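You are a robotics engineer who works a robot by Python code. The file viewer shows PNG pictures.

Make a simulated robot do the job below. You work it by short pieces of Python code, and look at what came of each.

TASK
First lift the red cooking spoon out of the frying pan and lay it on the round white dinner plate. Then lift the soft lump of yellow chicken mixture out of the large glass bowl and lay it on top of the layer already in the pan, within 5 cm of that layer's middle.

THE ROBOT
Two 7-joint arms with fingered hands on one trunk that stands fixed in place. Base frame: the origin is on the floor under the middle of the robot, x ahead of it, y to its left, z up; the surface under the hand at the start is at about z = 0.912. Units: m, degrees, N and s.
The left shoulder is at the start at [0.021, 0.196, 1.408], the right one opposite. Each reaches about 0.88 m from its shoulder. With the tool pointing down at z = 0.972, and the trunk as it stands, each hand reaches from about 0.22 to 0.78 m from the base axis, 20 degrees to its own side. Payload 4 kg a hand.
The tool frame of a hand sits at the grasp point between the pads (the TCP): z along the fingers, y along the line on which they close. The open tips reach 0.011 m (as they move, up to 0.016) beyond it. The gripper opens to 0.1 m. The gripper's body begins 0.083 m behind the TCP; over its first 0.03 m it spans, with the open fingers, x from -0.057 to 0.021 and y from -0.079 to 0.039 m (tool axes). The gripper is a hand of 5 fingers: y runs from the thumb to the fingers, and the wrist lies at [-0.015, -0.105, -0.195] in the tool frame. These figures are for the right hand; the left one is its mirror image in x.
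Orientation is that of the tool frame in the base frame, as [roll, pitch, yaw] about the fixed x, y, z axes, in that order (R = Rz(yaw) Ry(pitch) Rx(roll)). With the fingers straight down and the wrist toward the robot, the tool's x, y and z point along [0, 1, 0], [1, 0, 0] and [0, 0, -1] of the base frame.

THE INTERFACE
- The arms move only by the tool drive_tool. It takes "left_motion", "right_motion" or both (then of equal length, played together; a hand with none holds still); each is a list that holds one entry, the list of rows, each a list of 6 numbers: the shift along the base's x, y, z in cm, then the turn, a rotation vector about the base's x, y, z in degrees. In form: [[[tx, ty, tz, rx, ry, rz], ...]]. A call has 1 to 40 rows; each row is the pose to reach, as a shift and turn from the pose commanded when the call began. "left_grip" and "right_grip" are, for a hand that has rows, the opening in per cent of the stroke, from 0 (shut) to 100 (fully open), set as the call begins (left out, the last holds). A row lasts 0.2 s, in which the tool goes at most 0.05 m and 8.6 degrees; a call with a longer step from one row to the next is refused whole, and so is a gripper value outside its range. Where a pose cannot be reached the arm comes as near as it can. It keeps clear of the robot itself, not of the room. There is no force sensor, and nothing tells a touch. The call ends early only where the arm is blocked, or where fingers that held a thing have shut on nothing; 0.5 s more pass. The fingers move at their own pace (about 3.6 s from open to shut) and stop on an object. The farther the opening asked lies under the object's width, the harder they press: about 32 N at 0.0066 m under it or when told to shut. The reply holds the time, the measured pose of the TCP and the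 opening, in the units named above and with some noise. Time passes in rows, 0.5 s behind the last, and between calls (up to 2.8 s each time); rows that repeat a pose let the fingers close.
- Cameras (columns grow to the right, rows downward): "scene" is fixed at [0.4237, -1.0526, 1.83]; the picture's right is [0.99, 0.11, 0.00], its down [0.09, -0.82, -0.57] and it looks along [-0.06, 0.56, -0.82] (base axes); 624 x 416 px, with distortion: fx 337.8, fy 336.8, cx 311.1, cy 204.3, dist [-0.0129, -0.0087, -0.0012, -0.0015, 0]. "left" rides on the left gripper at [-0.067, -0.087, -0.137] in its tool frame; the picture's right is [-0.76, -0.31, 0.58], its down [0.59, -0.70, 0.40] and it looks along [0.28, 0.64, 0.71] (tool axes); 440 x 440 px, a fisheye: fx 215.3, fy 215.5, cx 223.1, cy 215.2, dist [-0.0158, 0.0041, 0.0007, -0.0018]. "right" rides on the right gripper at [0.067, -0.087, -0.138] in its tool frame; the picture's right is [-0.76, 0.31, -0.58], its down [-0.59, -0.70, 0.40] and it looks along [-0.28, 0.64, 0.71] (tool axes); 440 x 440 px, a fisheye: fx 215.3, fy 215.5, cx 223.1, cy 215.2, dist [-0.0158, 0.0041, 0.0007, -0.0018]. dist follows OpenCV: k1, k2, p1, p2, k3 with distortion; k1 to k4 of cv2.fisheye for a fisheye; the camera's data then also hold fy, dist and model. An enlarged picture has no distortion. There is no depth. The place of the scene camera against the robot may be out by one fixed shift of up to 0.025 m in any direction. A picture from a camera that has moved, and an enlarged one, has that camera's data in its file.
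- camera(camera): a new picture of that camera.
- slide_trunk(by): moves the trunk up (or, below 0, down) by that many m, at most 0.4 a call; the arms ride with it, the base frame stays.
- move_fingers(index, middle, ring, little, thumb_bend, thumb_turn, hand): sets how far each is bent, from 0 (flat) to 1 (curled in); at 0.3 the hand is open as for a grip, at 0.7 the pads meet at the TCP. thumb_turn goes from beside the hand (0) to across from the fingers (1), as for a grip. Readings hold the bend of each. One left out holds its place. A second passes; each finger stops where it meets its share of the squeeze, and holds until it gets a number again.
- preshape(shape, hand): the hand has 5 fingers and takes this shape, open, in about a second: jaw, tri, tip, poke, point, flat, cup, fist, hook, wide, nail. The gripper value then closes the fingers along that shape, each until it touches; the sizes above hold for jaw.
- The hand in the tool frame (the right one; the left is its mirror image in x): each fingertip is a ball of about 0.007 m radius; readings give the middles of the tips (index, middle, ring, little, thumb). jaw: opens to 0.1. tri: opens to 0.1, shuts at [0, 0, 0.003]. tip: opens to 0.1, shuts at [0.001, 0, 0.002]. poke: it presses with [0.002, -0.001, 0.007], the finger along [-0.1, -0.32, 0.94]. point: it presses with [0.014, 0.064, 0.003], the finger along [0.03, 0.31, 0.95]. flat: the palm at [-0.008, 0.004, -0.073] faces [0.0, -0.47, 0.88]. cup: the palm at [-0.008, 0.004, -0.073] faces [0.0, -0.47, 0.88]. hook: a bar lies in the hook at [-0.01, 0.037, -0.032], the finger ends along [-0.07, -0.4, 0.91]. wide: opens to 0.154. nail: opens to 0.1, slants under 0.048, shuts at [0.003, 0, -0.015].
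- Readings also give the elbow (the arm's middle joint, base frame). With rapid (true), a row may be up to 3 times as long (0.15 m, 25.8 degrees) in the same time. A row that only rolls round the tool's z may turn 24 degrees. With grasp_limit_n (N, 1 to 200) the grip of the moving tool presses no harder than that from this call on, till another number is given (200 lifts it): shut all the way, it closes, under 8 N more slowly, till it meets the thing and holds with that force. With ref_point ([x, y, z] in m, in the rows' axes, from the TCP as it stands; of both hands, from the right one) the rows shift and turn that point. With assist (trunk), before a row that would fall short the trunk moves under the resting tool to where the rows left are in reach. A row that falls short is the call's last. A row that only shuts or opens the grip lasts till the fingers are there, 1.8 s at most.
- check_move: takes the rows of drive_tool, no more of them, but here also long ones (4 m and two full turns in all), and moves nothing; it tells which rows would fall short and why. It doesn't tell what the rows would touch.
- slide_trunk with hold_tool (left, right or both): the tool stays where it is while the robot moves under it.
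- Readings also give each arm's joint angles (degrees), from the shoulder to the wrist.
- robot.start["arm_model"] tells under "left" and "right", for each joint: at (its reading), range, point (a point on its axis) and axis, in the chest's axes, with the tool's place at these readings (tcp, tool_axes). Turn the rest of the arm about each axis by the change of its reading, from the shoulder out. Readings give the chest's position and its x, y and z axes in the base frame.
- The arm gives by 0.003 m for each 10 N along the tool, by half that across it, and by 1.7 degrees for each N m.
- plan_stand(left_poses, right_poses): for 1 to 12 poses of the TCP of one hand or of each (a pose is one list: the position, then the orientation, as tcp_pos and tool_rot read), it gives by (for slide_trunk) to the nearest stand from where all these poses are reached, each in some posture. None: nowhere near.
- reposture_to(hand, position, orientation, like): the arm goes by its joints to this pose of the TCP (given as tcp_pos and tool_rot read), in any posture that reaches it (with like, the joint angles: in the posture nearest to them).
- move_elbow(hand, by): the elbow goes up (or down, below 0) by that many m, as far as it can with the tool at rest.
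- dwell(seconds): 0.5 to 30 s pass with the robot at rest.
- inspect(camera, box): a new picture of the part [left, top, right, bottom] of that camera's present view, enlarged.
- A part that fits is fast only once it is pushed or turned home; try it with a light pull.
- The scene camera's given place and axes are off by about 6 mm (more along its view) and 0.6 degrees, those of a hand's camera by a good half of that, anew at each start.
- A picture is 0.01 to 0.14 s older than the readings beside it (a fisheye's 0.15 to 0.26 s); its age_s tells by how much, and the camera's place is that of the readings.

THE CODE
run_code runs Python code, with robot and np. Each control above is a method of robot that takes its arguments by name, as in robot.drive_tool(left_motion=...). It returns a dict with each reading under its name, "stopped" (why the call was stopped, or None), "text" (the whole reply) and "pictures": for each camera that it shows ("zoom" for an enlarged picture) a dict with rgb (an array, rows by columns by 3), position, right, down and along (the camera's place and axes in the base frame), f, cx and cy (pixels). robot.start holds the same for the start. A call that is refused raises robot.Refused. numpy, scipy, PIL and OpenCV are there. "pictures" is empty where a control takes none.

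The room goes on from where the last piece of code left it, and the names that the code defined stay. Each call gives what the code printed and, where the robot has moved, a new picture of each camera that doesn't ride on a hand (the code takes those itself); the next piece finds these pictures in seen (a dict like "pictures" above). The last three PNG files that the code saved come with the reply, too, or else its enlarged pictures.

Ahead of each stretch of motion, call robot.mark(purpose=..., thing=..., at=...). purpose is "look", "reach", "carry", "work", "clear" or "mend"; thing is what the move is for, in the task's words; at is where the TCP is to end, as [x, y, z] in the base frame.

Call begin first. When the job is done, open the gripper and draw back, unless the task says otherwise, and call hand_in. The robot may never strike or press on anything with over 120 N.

Request:
begin()

```text
The code runs in /workdir/runs/start0.
clock: 0.0
left_tcp_pos: [0.5169, -0.0619, 1.2401]
left_tool_rot: [-179.9, 0.1, 90.1]
left_finger_gap: 0.0997
left_shape: jaw
left_bend: [0.3, 0.3, 0.3, 0.3, 0.3, 0.98]
left_fingertips: [[-0.0057, 0.0553, 0.0004], [0.0114, 0.0566, 0.0033], [0.0284, 0.0586, 0.0001], [0.0432, 0.0528, -0.0201], [0.0002, -0.0582, 0.0027]]
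left_joint angles: [83.7, 15.9, -78.0, 102.7, 48.9, -96.5, 79.8]
left_elbow: [0.3594, 0.2622, 1.3775]
right_tcp_pos: [0.381, -0.4089, 1.244]
right_tool_rot: [-180.0, 0.1, 89.9]
right_finger_gap: 0.0999
right_shape: jaw
right_bend: [0.3, 0.3, 0.3, 0.3, 0.3, 0.98]
right_fingertips: [[0.0064, 0.0547, -0.0004], [-0.0111, 0.0571, 0.004], [-0.0281, 0.0569, 0.0], [-0.0429, 0.0535, -0.0213], [0.0002, -0.058, 0.0033]]
right_joint angles: [-4.5, 145.8, -32.1, 128.3, 31.8, -0.3, 102.7]
right_elbow: [0.0677, -0.4024, 1.6804]
trunk travel left (down, up): [-0.605, 0.142]
chest position: [0.0019, -0.0007, 1.4074]
chest axes: [[1.0, -0.0003, -0.0049], [0.0003, 1.0, 0.0001], [0.0049, -0.0001, 1.0]]
at 0 s; pictures: scene
```

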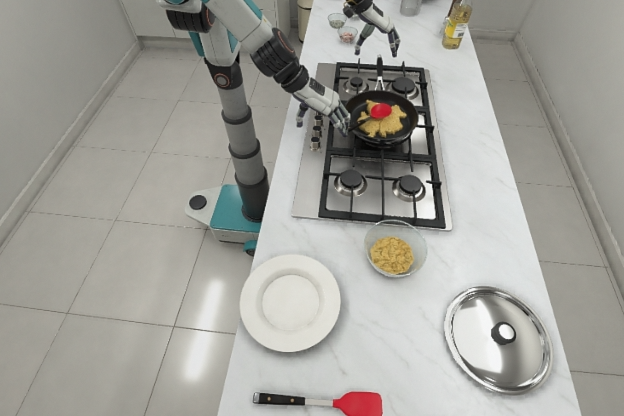

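```python
from PIL import Image
print(robot.start.keys())
print(robot.start['arm_model'])
sc=robot.start['pictures']['scene']
print({k:v for k,v in sc.items() if k!='rgb'})
def save(p,n,s=1):
    im=Image.fromarray(p['rgb'])
    if s!=1: im=im.resize((int(im.width*s),int(im.height*s)),Image.LANCZOS)
    im.save(n)
z1=robot.inspect(camera='scene',box=[320,70,440,160])['pictures']['zoom']
z2=robot.inspect(camera='scene',box=[345,210,445,290])['pictures']['zoom']
save(z1,'z1.png');save(z2,'z2.png');save(sc,'s.png',2)
print({k:v for k,v in z1.items() if k!='rgb'},z1['rgb'].shape)
```

```text
dict_keys(['stopped', 'text', 'clock', 'left_tcp_pos', 'left_tool_rot', 'left_finger_gap', 'left_shape', 'left_bend', 'left_fingertips', 'left_joint angles', 'left_elbow', 'right_tcp_pos', 'right_tool_rot', 'right_finger_gap', 'right_shape', 'right_bend', 'right_fingertips', 'right_joint angles', 'right_elbow', 'trunk travel left (down, up)', 'chest position', 'chest axes', 'pictures', 'arm_model'])
{'left': {'at': [83.72, 15.95, -78.0, 102.73, 48.9, -96.46, 79.82], 'range': [[-66.0, 170.0], [-23.0, 147.0], [-147.0, 147.0], [2.0, 144.0], [-164.0, 164.0], [-115.0, 115.0], [-172.0, 172.0]], 'point': [[0.0195, 0.1254, 0.0003], [0.0195, 0.1964, 0.0003], [0.1179, 0.2246, -0.0105], [0.3563, 0.262, -0.0303], [0.3939, 0.1648, -0.0123], [0.4095, -0.0459, 0.0299], [0.4428, -0.0459, -0.0139]], 'axis': [[0.0, -1.0, 0.0001], [0.1089, 0.0001, 0.994], [-0.9558, -0.2748, 0.1048], [-0.0498, -0.2, -0.9785], [-0.0722, 0.9779, -0.1962], [-0.7834, -0.1773, -0.5956], [-0.6052, 0.0, 0.7961]], 'slides': [False, False, False, False, False, False, False], 'tcp': [0.5155, -0.0609, -0.1646], 'tool_axes': [[-0.0005, 1.0, -0.0004], [1.0, 0.0005, 0.0043], [0.0043, -0.0004, -1.0]]}, 'right': {'at': [-4.51, 145.76, -32.12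, 128.3, 31.75, -0.28, 102.74], 'range': [[-66.0, 170.0], [-23.0, 147.0], [-147.0, 147.0], [2.0, 144.0], [-164.0, 164.0], [-115.0, 115.0], [-172.0, 172.0]], 'point': [[0.0195, -0.125, 0.0003], [0.0195, -0.196, 0.0003], [0.0261, -0.2539, 0.0852], [0.0666, -0.4025, 0.2721], [0.1449, -0.4238, 0.2041], [0.2751, -0.423, 0.0325], [0.3083, -0.4231, -0.0113]], 'axis': [[0.0, -1.0, 0.0001], [-0.9969, 0.0, 0.0782], [0.0647, -0.5625, 0.8242], [0.5674, 0.7002, 0.4334], [0.6042, 0.0036, -0.7968], [0.7769, 0.2197, 0.5901], [0.605, -0.0011, -0.7962]], 'slides': [False, False, False, False, False, False, False], 'tcp': [0.3811, -0.4082, -0.1621], 'tool_axes': [[0.0014, 1.0, -0.0003], [1.0, -0.0014, 0.004], [0.004, -0.0003, -1.0]]}}
{'position': array([ 0.4237, -1.0526,  1.83  ]), 'right': array([0.9935, 0.1134, 0.    ]), 'down': array([ 0.0935, -0.8192, -0.5659]), 'along': array([-0.0642,  0.5622, -0.8245]), 'f': 337.8, 'cx': 311.1, 'cy': 204.3, 'fy': 336.8, 'dist': array([-0.0129, -0.0087, -0.0012, -0.0015,  0.    ]), 'model': 'radial', 'age_s': 0.103}
{'position': array([ 0.4237, -1.0526,  1.83  ]), 'right': array([0.9935, 0.1134, 0.    ]), 'down': array([ 0.0935, -0.8192, -0.5659]), 'along': array([-0.0642,  0.5622, -0.8245]), 'f': 1540.2, 'cx': -4.0, 'cy': 616.4, 'age_s': 0.103} (414, 624, 3)
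at 0 s; pictures: z1.png, z2.png, s.png
```

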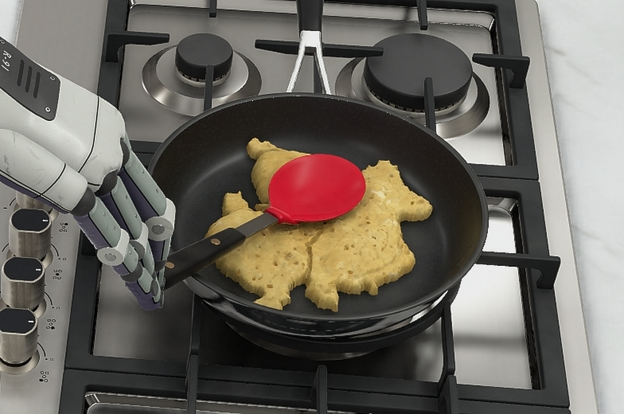

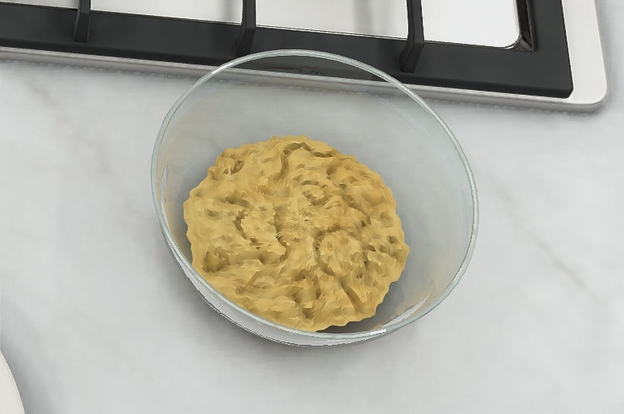

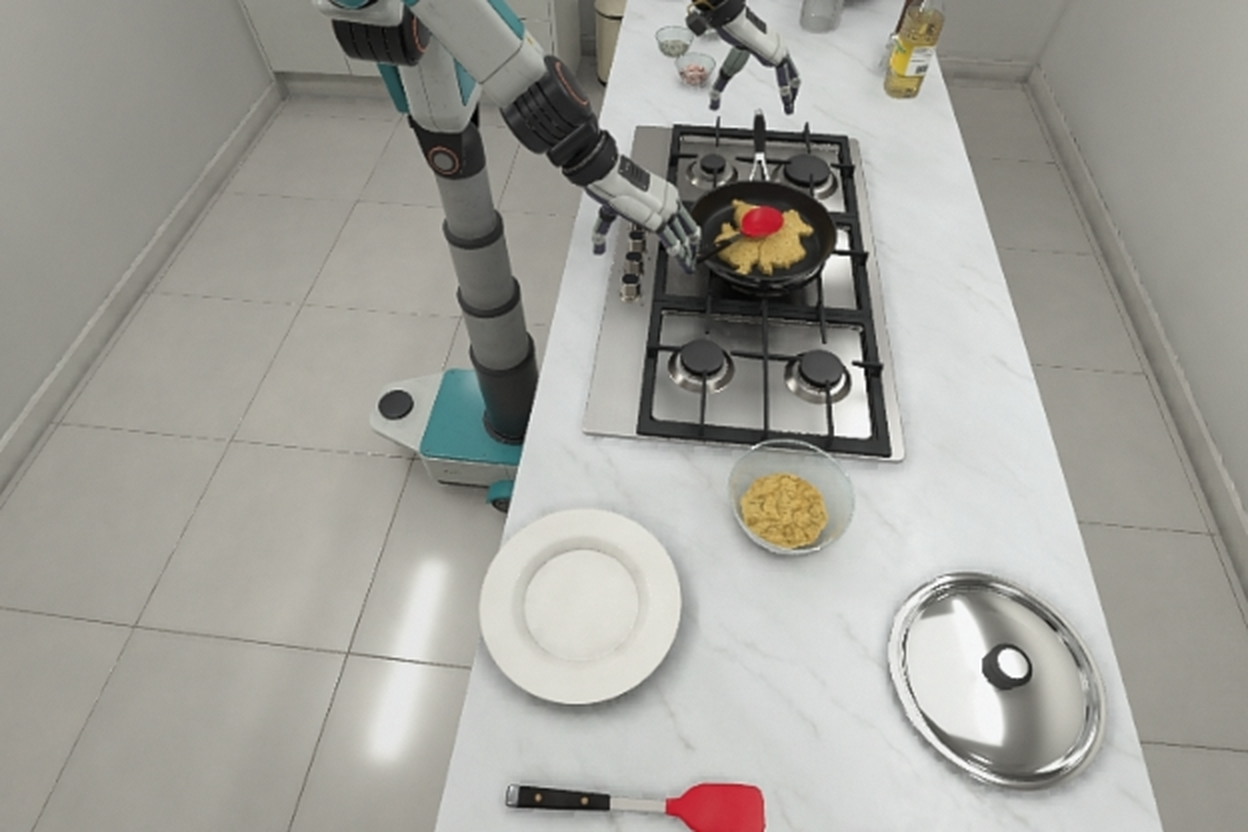

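```python
L0=robot.camera(camera='left')['pictures']['left']
R0=robot.camera(camera='right')['pictures']['right']
save(L0,'l.png',2);save(R0,'r.png',2)
for p in (L0,R0): print({k:v for k,v in p.items() if k!='rgb'})
```

```text
{'position': array([ 0.43  , -0.1275,  1.3782]), 'right': array([-0.3065, -0.7579, -0.5759]), 'down': array([-0.7035,  0.5879, -0.3993]), 'along': array([ 0.6412,  0.2827, -0.7134]), 'f': 215.3, 'cx': 223.1, 'cy': 215.2, 'fy': 215.5, 'dist': array([-0.0158,  0.0041,  0.0007, -0.0018]), 'model': 'fisheye', 'age_s': 0.201}
{'position': array([ 0.2971, -0.3423,  1.3811]), 'right': array([ 0.3077, -0.7574,  0.5759]), 'down': array([-0.7043, -0.5882, -0.3975]), 'along': array([ 0.6399, -0.2833, -0.7144]), 'f': 215.3, 'cx': 223.1, 'cy': 215.2, 'fy': 215.5, 'dist': array([-0.0158,  0.0041,  0.0007, -0.0018]), 'model': 'fisheye', 'age_s': 0.174}
at 0 s; pictures: l.png, r.png
```

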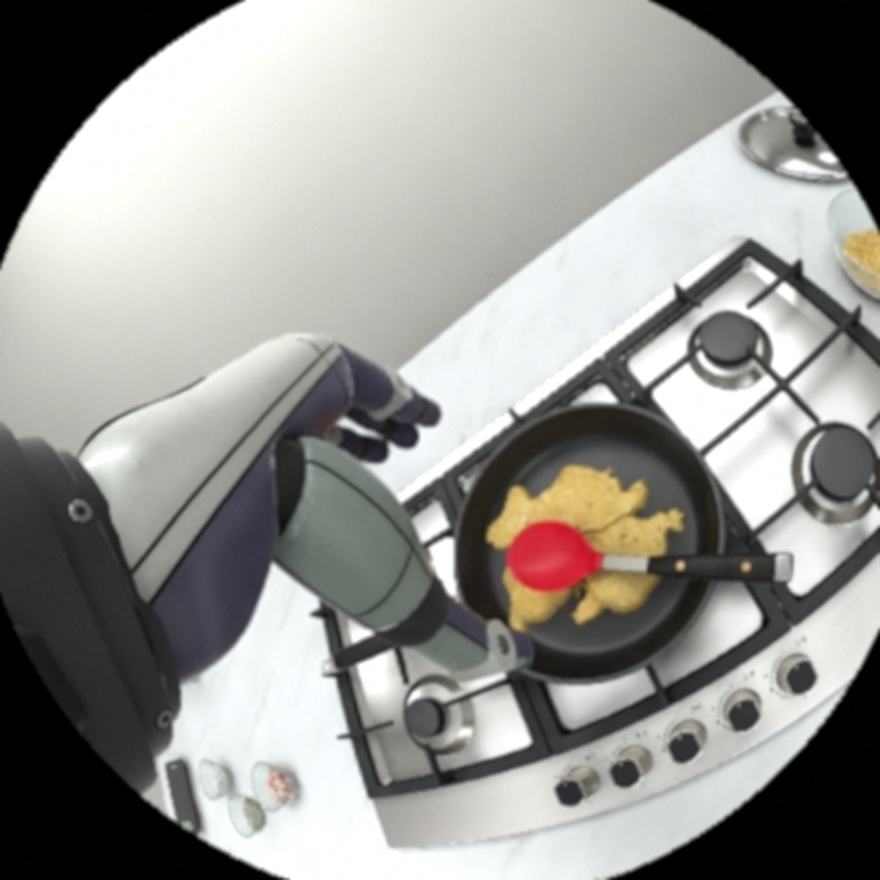

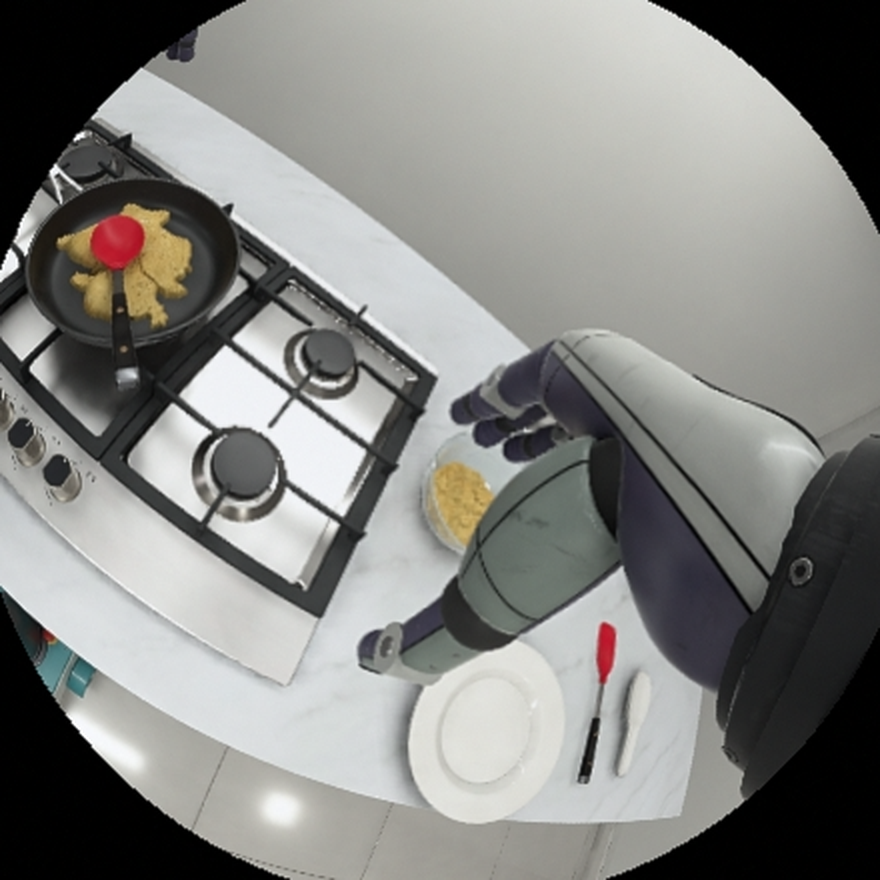

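```python
zl=robot.inspect(camera='left',box=[235,200,405,370])['pictures']['zoom']
zr=robot.inspect(camera='right',box=[5,80,130,205])['pictures']['zoom']
save(zl,'l.png',2);save(zr,'r.png',2)
for p in (zl,zr): print({k:v for k,v in p.items() if k!='rgb'},p['rgb'].shape)
```

```text
{'position': array([ 0.43  , -0.1275,  1.3782]), 'right': array([-0.3065, -0.7579, -0.5759]), 'down': array([-0.7035,  0.5879, -0.3993]), 'along': array([ 0.6412,  0.2827, -0.7134]), 'f': 196.4, 'cx': 18.6, 'cy': 18.6, 'age_s': 0.201} (440, 440, 3)
{'position': array([ 0.2971, -0.3423,  1.3811]), 'right': array([ 0.3077, -0.7574,  0.5759]), 'down': array([-0.7043, -0.5882, -0.3975]), 'along': array([ 0.6399, -0.2833, -0.7144]), 'f': 210.1, 'cx': 450.4, 'cy': 450.4, 'age_s': 0.174} (440, 440, 3)
at 0 s; pictures: l.png, r.png
```

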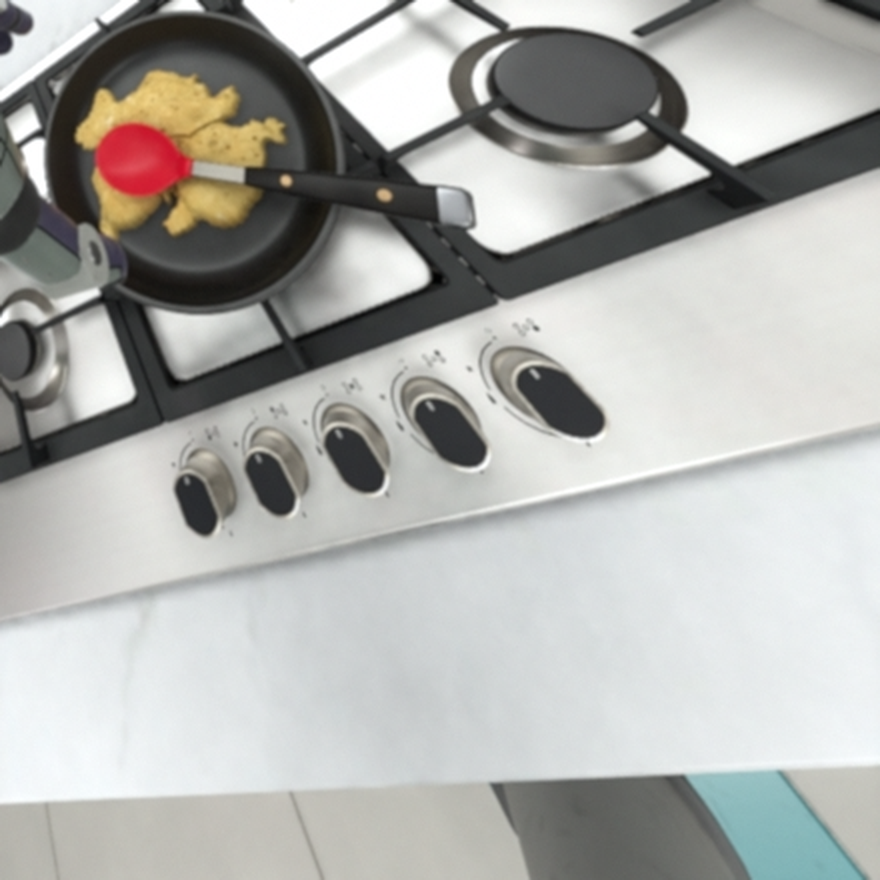

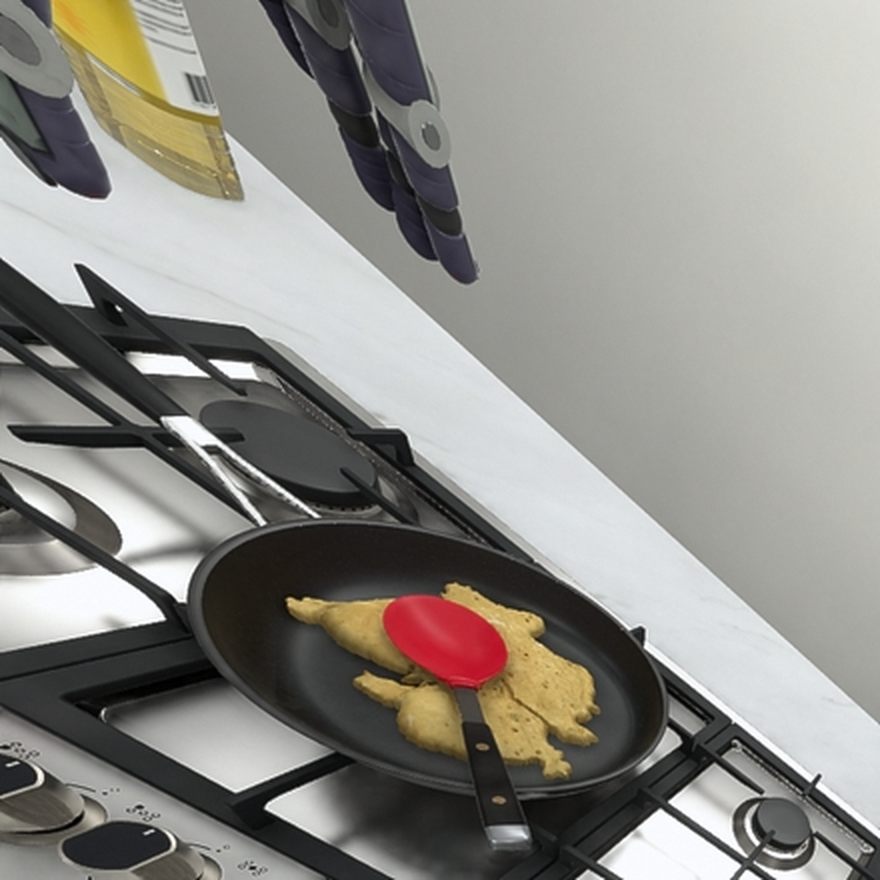

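```python
import cv2
from scipy.spatial.transform import Rotation as Rot
from scipy.optimize import least_squares
np.set_printoptions(precision=4,suppress=True)
def Rc(p): return np.array([p['right'],p['down'],p['along']]).T
def KK(p): return np.array([[p['f'],0,p['cx']],[0,p.get('fy',p['f']),p['cy']],[0,0,1.]])
def ray(p,u,v):
    pt=np.array([[[u,v]]],float)
    m=p.get('model')
    if m=='fisheye': x,y=cv2.fisheye.undistortPoints(pt,KK(p),np.array(p['dist'],float))[0,0]
    elif m=='radial': x,y=cv2.undistortPoints(pt,KK(p),np.array(p['dist'],float))[0,0]
    else: x,y=(u-p['cx'])/p['f'],(v-p['cy'])/p['f']
    d=Rc(p)@np.array([x,y,1]); return np.array(p['position']),d/np.linalg.norm(d)
def proj(p,P):
    P=np.atleast_2d(P); c=(P-p['position'])@Rc(p); m=p.get('model')
    if m=='fisheye':
        r=np.hypot(c[:,0],c[:,1]); th=np.arctan2(r,c[:,2]); k=p['dist']
        td=th*(1+k[0]*th**2+k[1]*th**4+k[2]*th**6+k[3]*th**8)
        return np.c_[p['f']*td*c[:,0]/r+p['cx'],p['fy']*td*c[:,1]/r+p['cy']]
    if m=='radial': return cv2.projectPoints(c,np.zeros(3),np.zeros(3),KK(p),np.array(p['dist'],float))[0][:,0]
    return np.c_[p['f']*c[:,0]/c[:,2]+p['cx'],p['f']*c[:,1]/c[:,2]+p['cy']]
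def tri(*rs):
    A=np.zeros((3,3));b=np.zeros(3)
    for o,d in rs:
        M=np.eye(3)-np.outer(d,d);A+=M;b+=M@o
    X=np.linalg.solve(A,b)
    return X,[round(float(np.linalg.norm(np.cross(X-o,d))),4) for o,d in rs]
def onz(p,u,v,z):
    o,d=ray(p,u,v); return o+d*(z-o[2])/d[2]
def h(u,v,s=2): return ((u+.5)/s-.5,(v+.5)/s-.5)
print('rivet1',tri(ray(zl,*h(287,181)),ray(zr,*h(483,746)),ray(z1,215.5,241.5)))
print('rivet2',tri(ray(zl,*h(385,195)),ray(zr,*h(498,800)),ray(z1,169.5,265)))
print('rivet1',tri(ray(zl,*h(287,181)),ray(zr,*h(483,746))))
print('rivet2',tri(ray(zl,*h(385,195)),ray(zr,*h(498,800))))
print('cap start',tri(ray(zl,*h(437,203)),ray(zr,*h(506,825))))
print('end',tri(ray(zl,*h(470,208)),ray(zr,*h(510,843))))
print('handle start',tri(ray(zl,*h(245,175)),ray(zr,*h(476,722)),ray(z1,238,231)))
print('neck',tri(ray(zl,*h(192,168)),ray(zr,*h(466,686)),ray(z1,272,214)))
print('tip',tri(ray(zl,*h(96,155)),ray(zr,*h(425,596)),ray(z1,361,173)))
```

```text
rivet1 (array([ 0.4884, -0.1219,  1.0107]), [0.0015, 0.0027, 0.002])
rivet2 (array([ 0.4537, -0.1657,  1.0226]), [0.0013, 0.0023, 0.0017])
rivet1 (array([ 0.4862, -0.1229,  1.0175]), [0.0002, 0.0002])
rivet2 (array([ 0.4523, -0.1659,  1.028 ]), [0.0002, 0.0002])
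cap start (array([ 0.438 , -0.1843,  1.0321]), [0.0001, 0.0001])
end (array([ 0.4295, -0.195 ,  1.0311]), [0.0003, 0.0003])
handle start (array([ 0.5068, -0.0983,  1.0022]), [0.001, 0.0024, 0.0018])
neck (array([ 0.5349, -0.0623,  0.9912]), [0.0011, 0.0025, 0.0019])
tip (array([0.6085, 0.0355, 0.9616]), [0.0062, 0.0095, 0.0061])
at 0 s; pictures: none, as the robot has not moved
```

```python
from PIL import ImageDraw
st=robot.start
def Rt(r): return Rot.from_euler('xyz',r,degrees=True).as_matrix()
def tips(s,hd): return np.array(s[hd+'_tcp_pos'])+np.array(s[hd+'_fingertips'])@Rt(s[hd+'_tool_rot']).T
def over(p,pts,n,s=2,col='cyan',r=3):
    im=Image.fromarray(p['rgb']);im=im.resize((int(im.width*s),int(im.height*s)),Image.LANCZOS);d=ImageDraw.Draw(im)
    for u,v in proj(p,pts):
        u=(u+.5)*s-.5;v=(v+.5)*s-.5
        d.ellipse([u-r,v-r,u+r,v+r],outline=col)
    im.save(n)
za=robot.inspect(camera='scene',box=[285,85,375,155])['pictures']['zoom']
zb=robot.inspect(camera='scene',box=[340,15,415,65])['pictures']['zoom']
zp=robot.inspect(camera='scene',box=[205,245,375,360])['pictures']['zoom']
over(za,tips(st,'right'),'a.png');over(zb,tips(st,'left'),'b.png');save(zp,'c.png',2)
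```

```text
at 0 s; pictures: a.png, b.png, c.png
```

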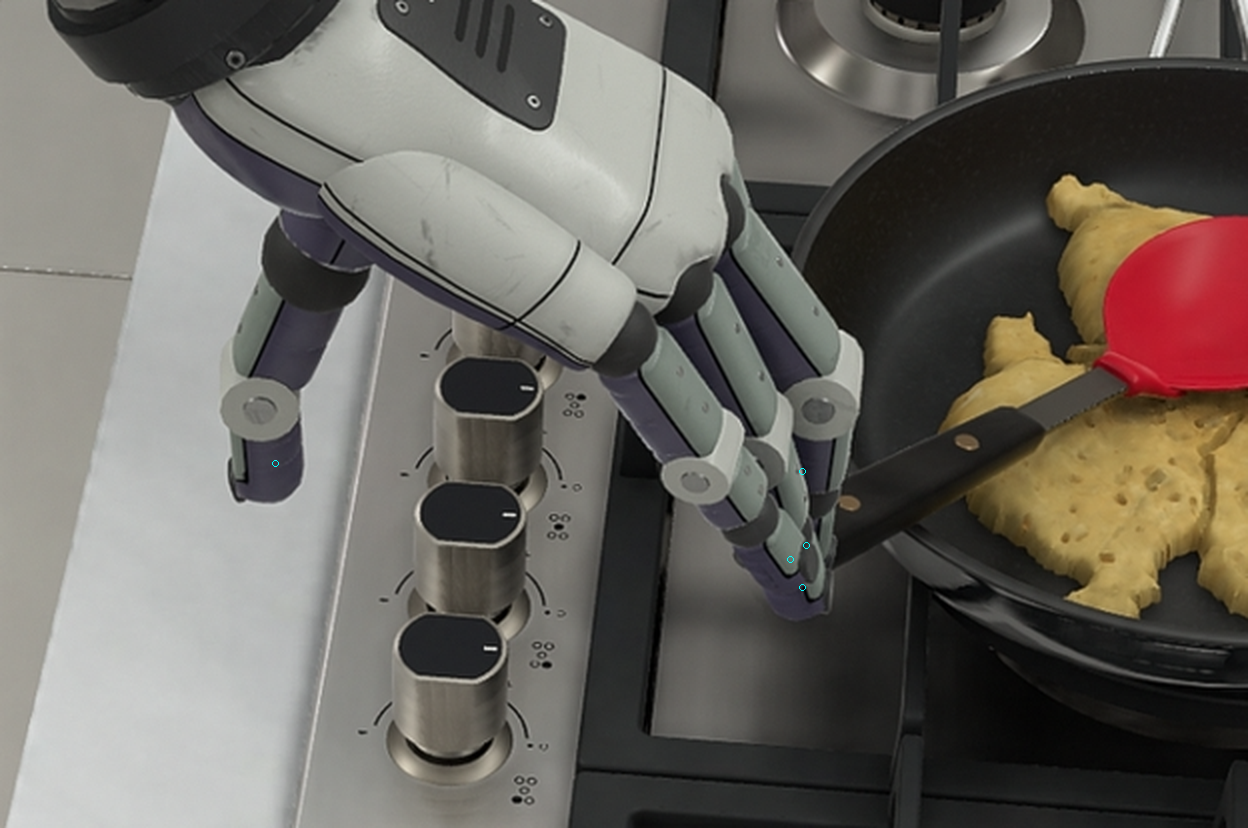

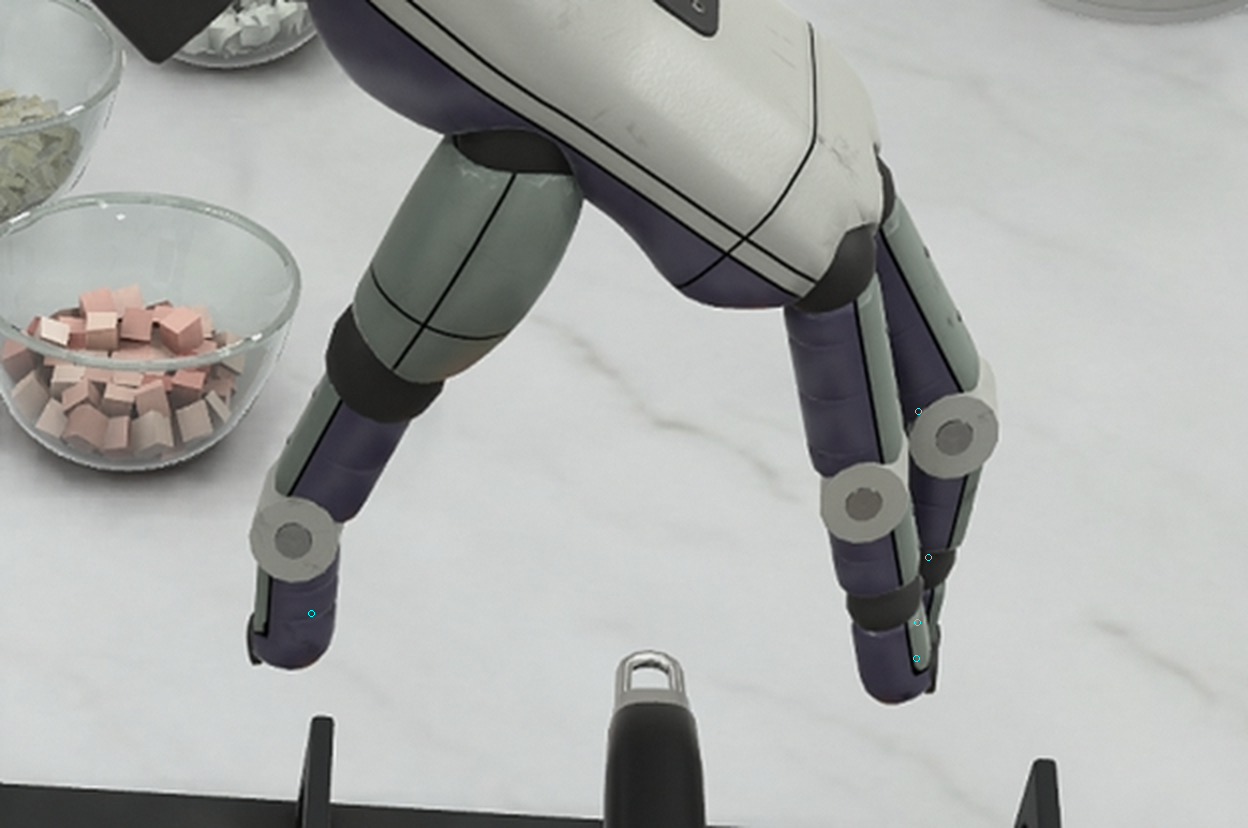

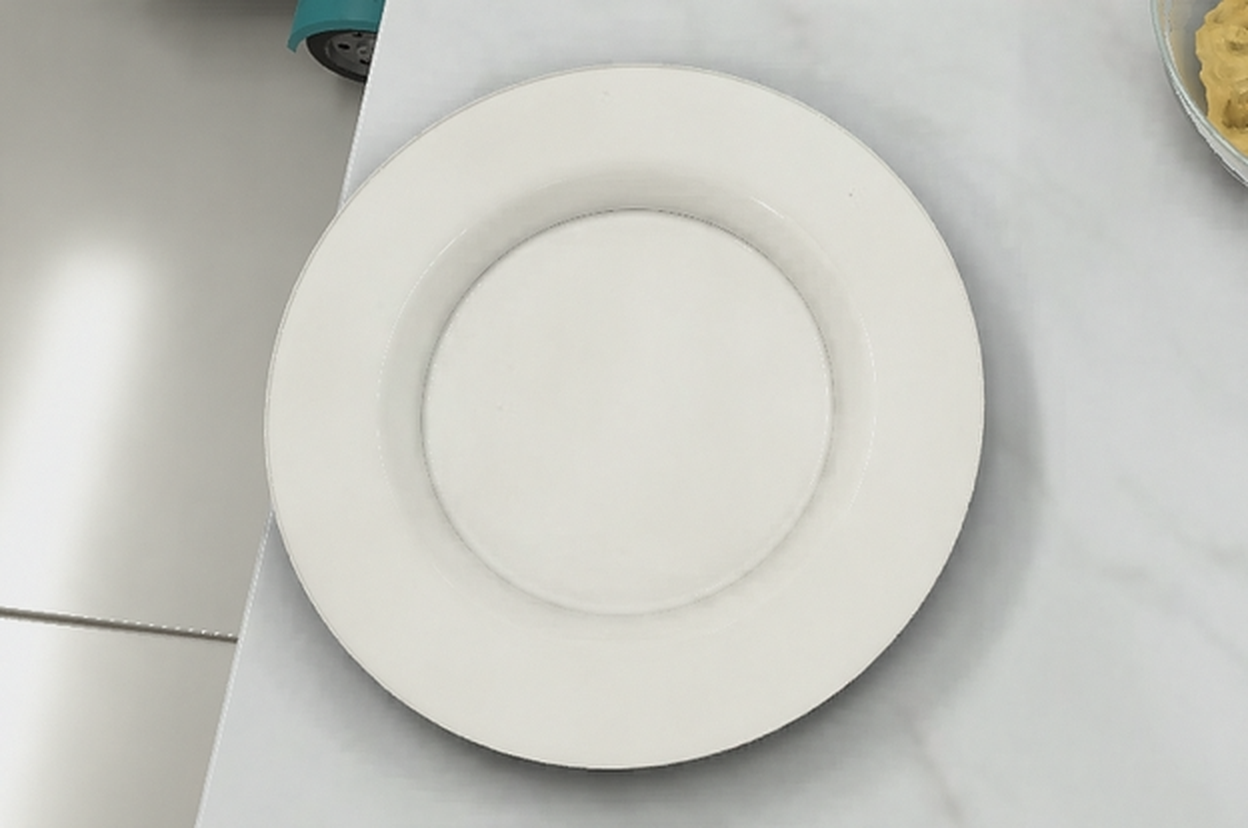

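```python
zr2=robot.inspect(camera='right',box=[195,305,335,420])['pictures']['zoom']
zr3=robot.inspect(camera='right',box=[190,205,270,285])['pictures']['zoom']
zr4=robot.inspect(camera='right',box=[30,130,100,200])['pictures']['zoom']
save(zr2,'a.png',2);save(zr3,'b.png',2);save(zr4,'c.png',2)
```

```text
at 0 s; pictures: a.png, b.png, c.png
```

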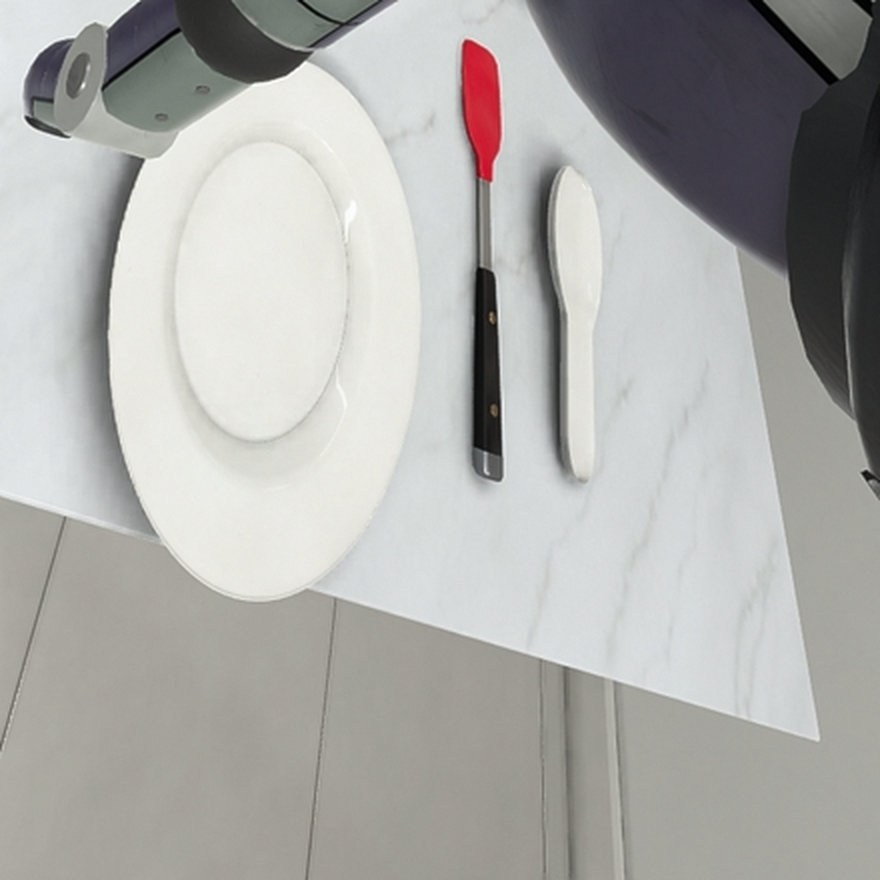

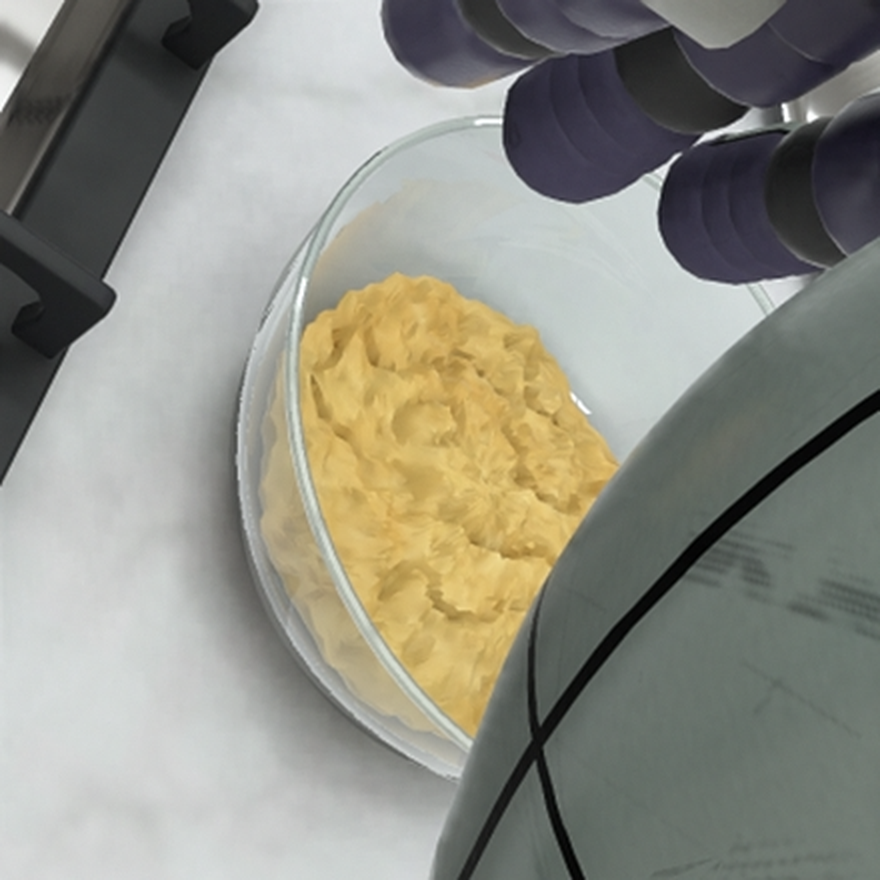

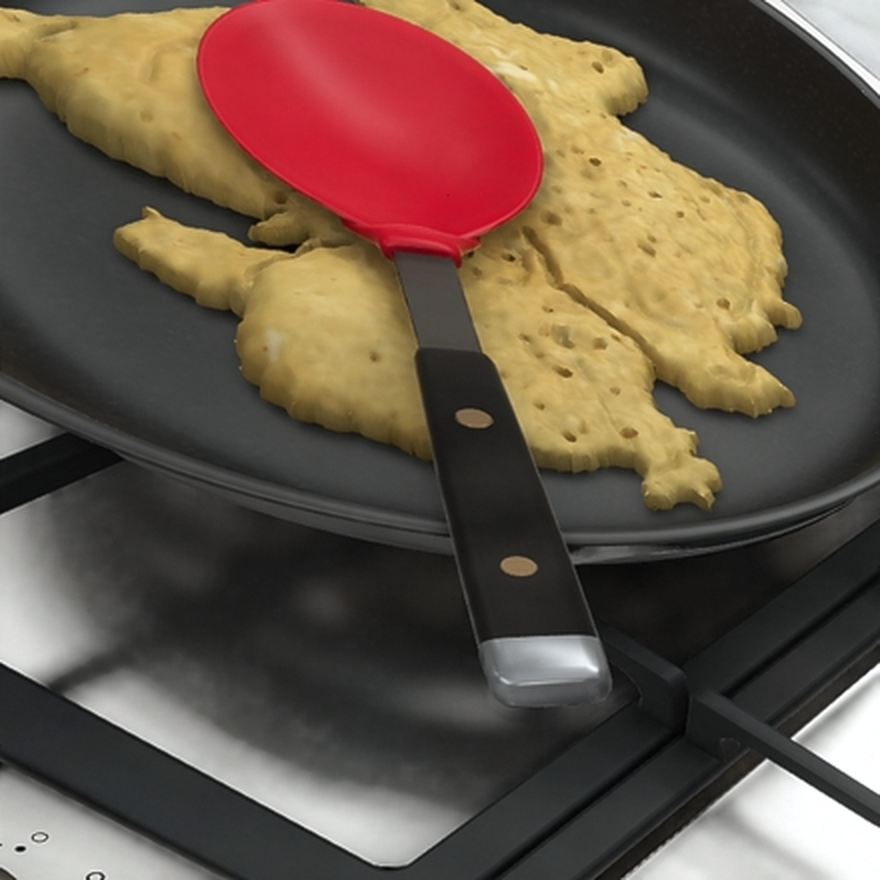

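```python
zl2=robot.inspect(camera='left',box=[320,250,405,315])['pictures']['zoom']
zl3=robot.inspect(camera='left',box=[400,90,440,155])['pictures']['zoom']
zl4=robot.inspect(camera='left',box=[235,220,345,325])['pictures']['zoom']
save(zl2,'a.png',2);save(zl3,'b.png',2);save(zl4,'c.png',2)
```

```text
at 0 s; pictures: a.png, b.png, c.png
```

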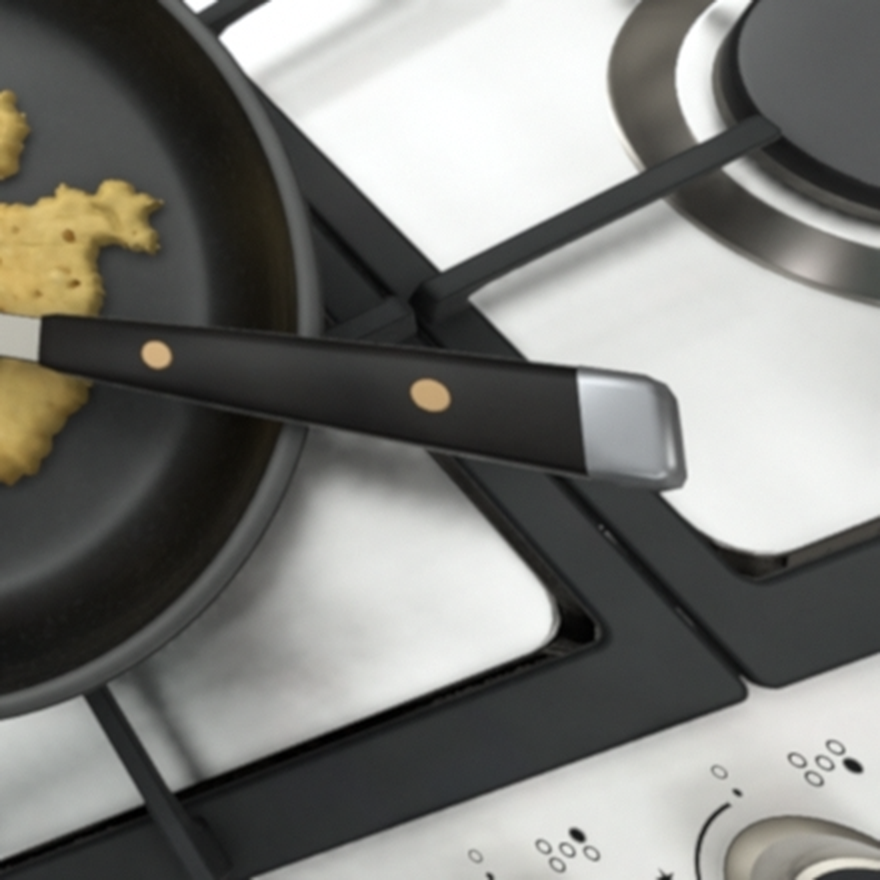

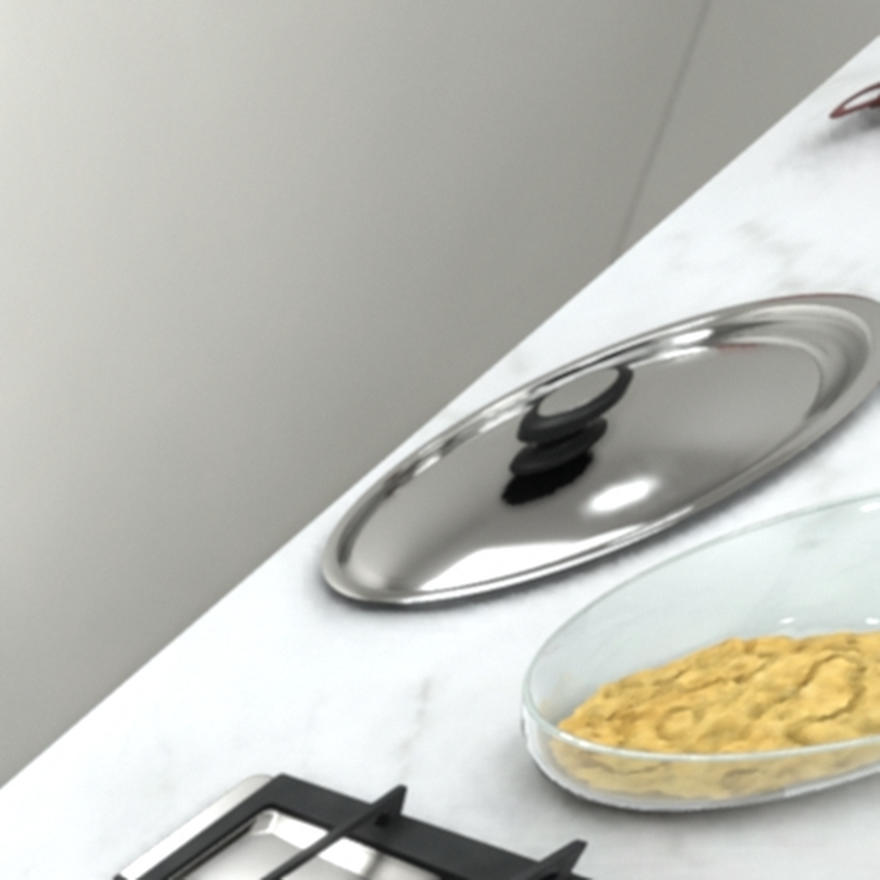

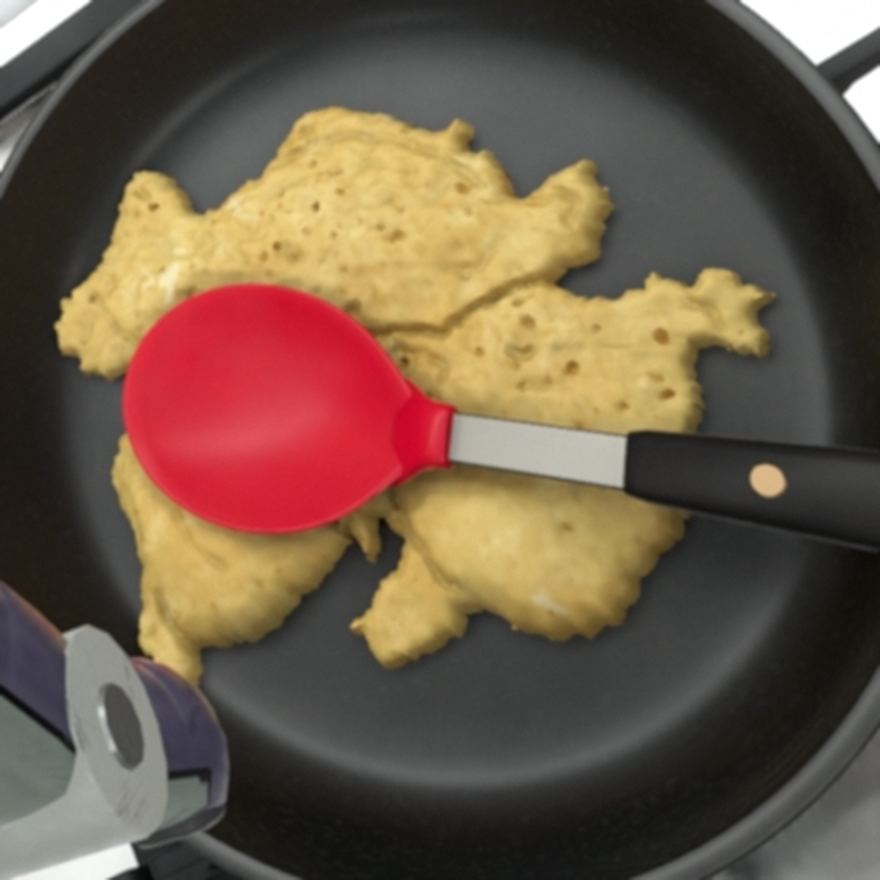

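```python
zs=robot.inspect(camera='scene',box=[245,370,345,416])['pictures']['zoom']
save(zs,'a.png',2)
zr5=robot.inspect(camera='right',box=[120,170,300,350])['pictures']['zoom']
over(zr5,tips(st,'right'),'b.png')
zs2=robot.inspect(camera='scene',box=[280,160,465,285])['pictures']['zoom']
save(zs2,'c.png',2)
```

```text
at 0 s; pictures: a.png, b.png, c.png
```

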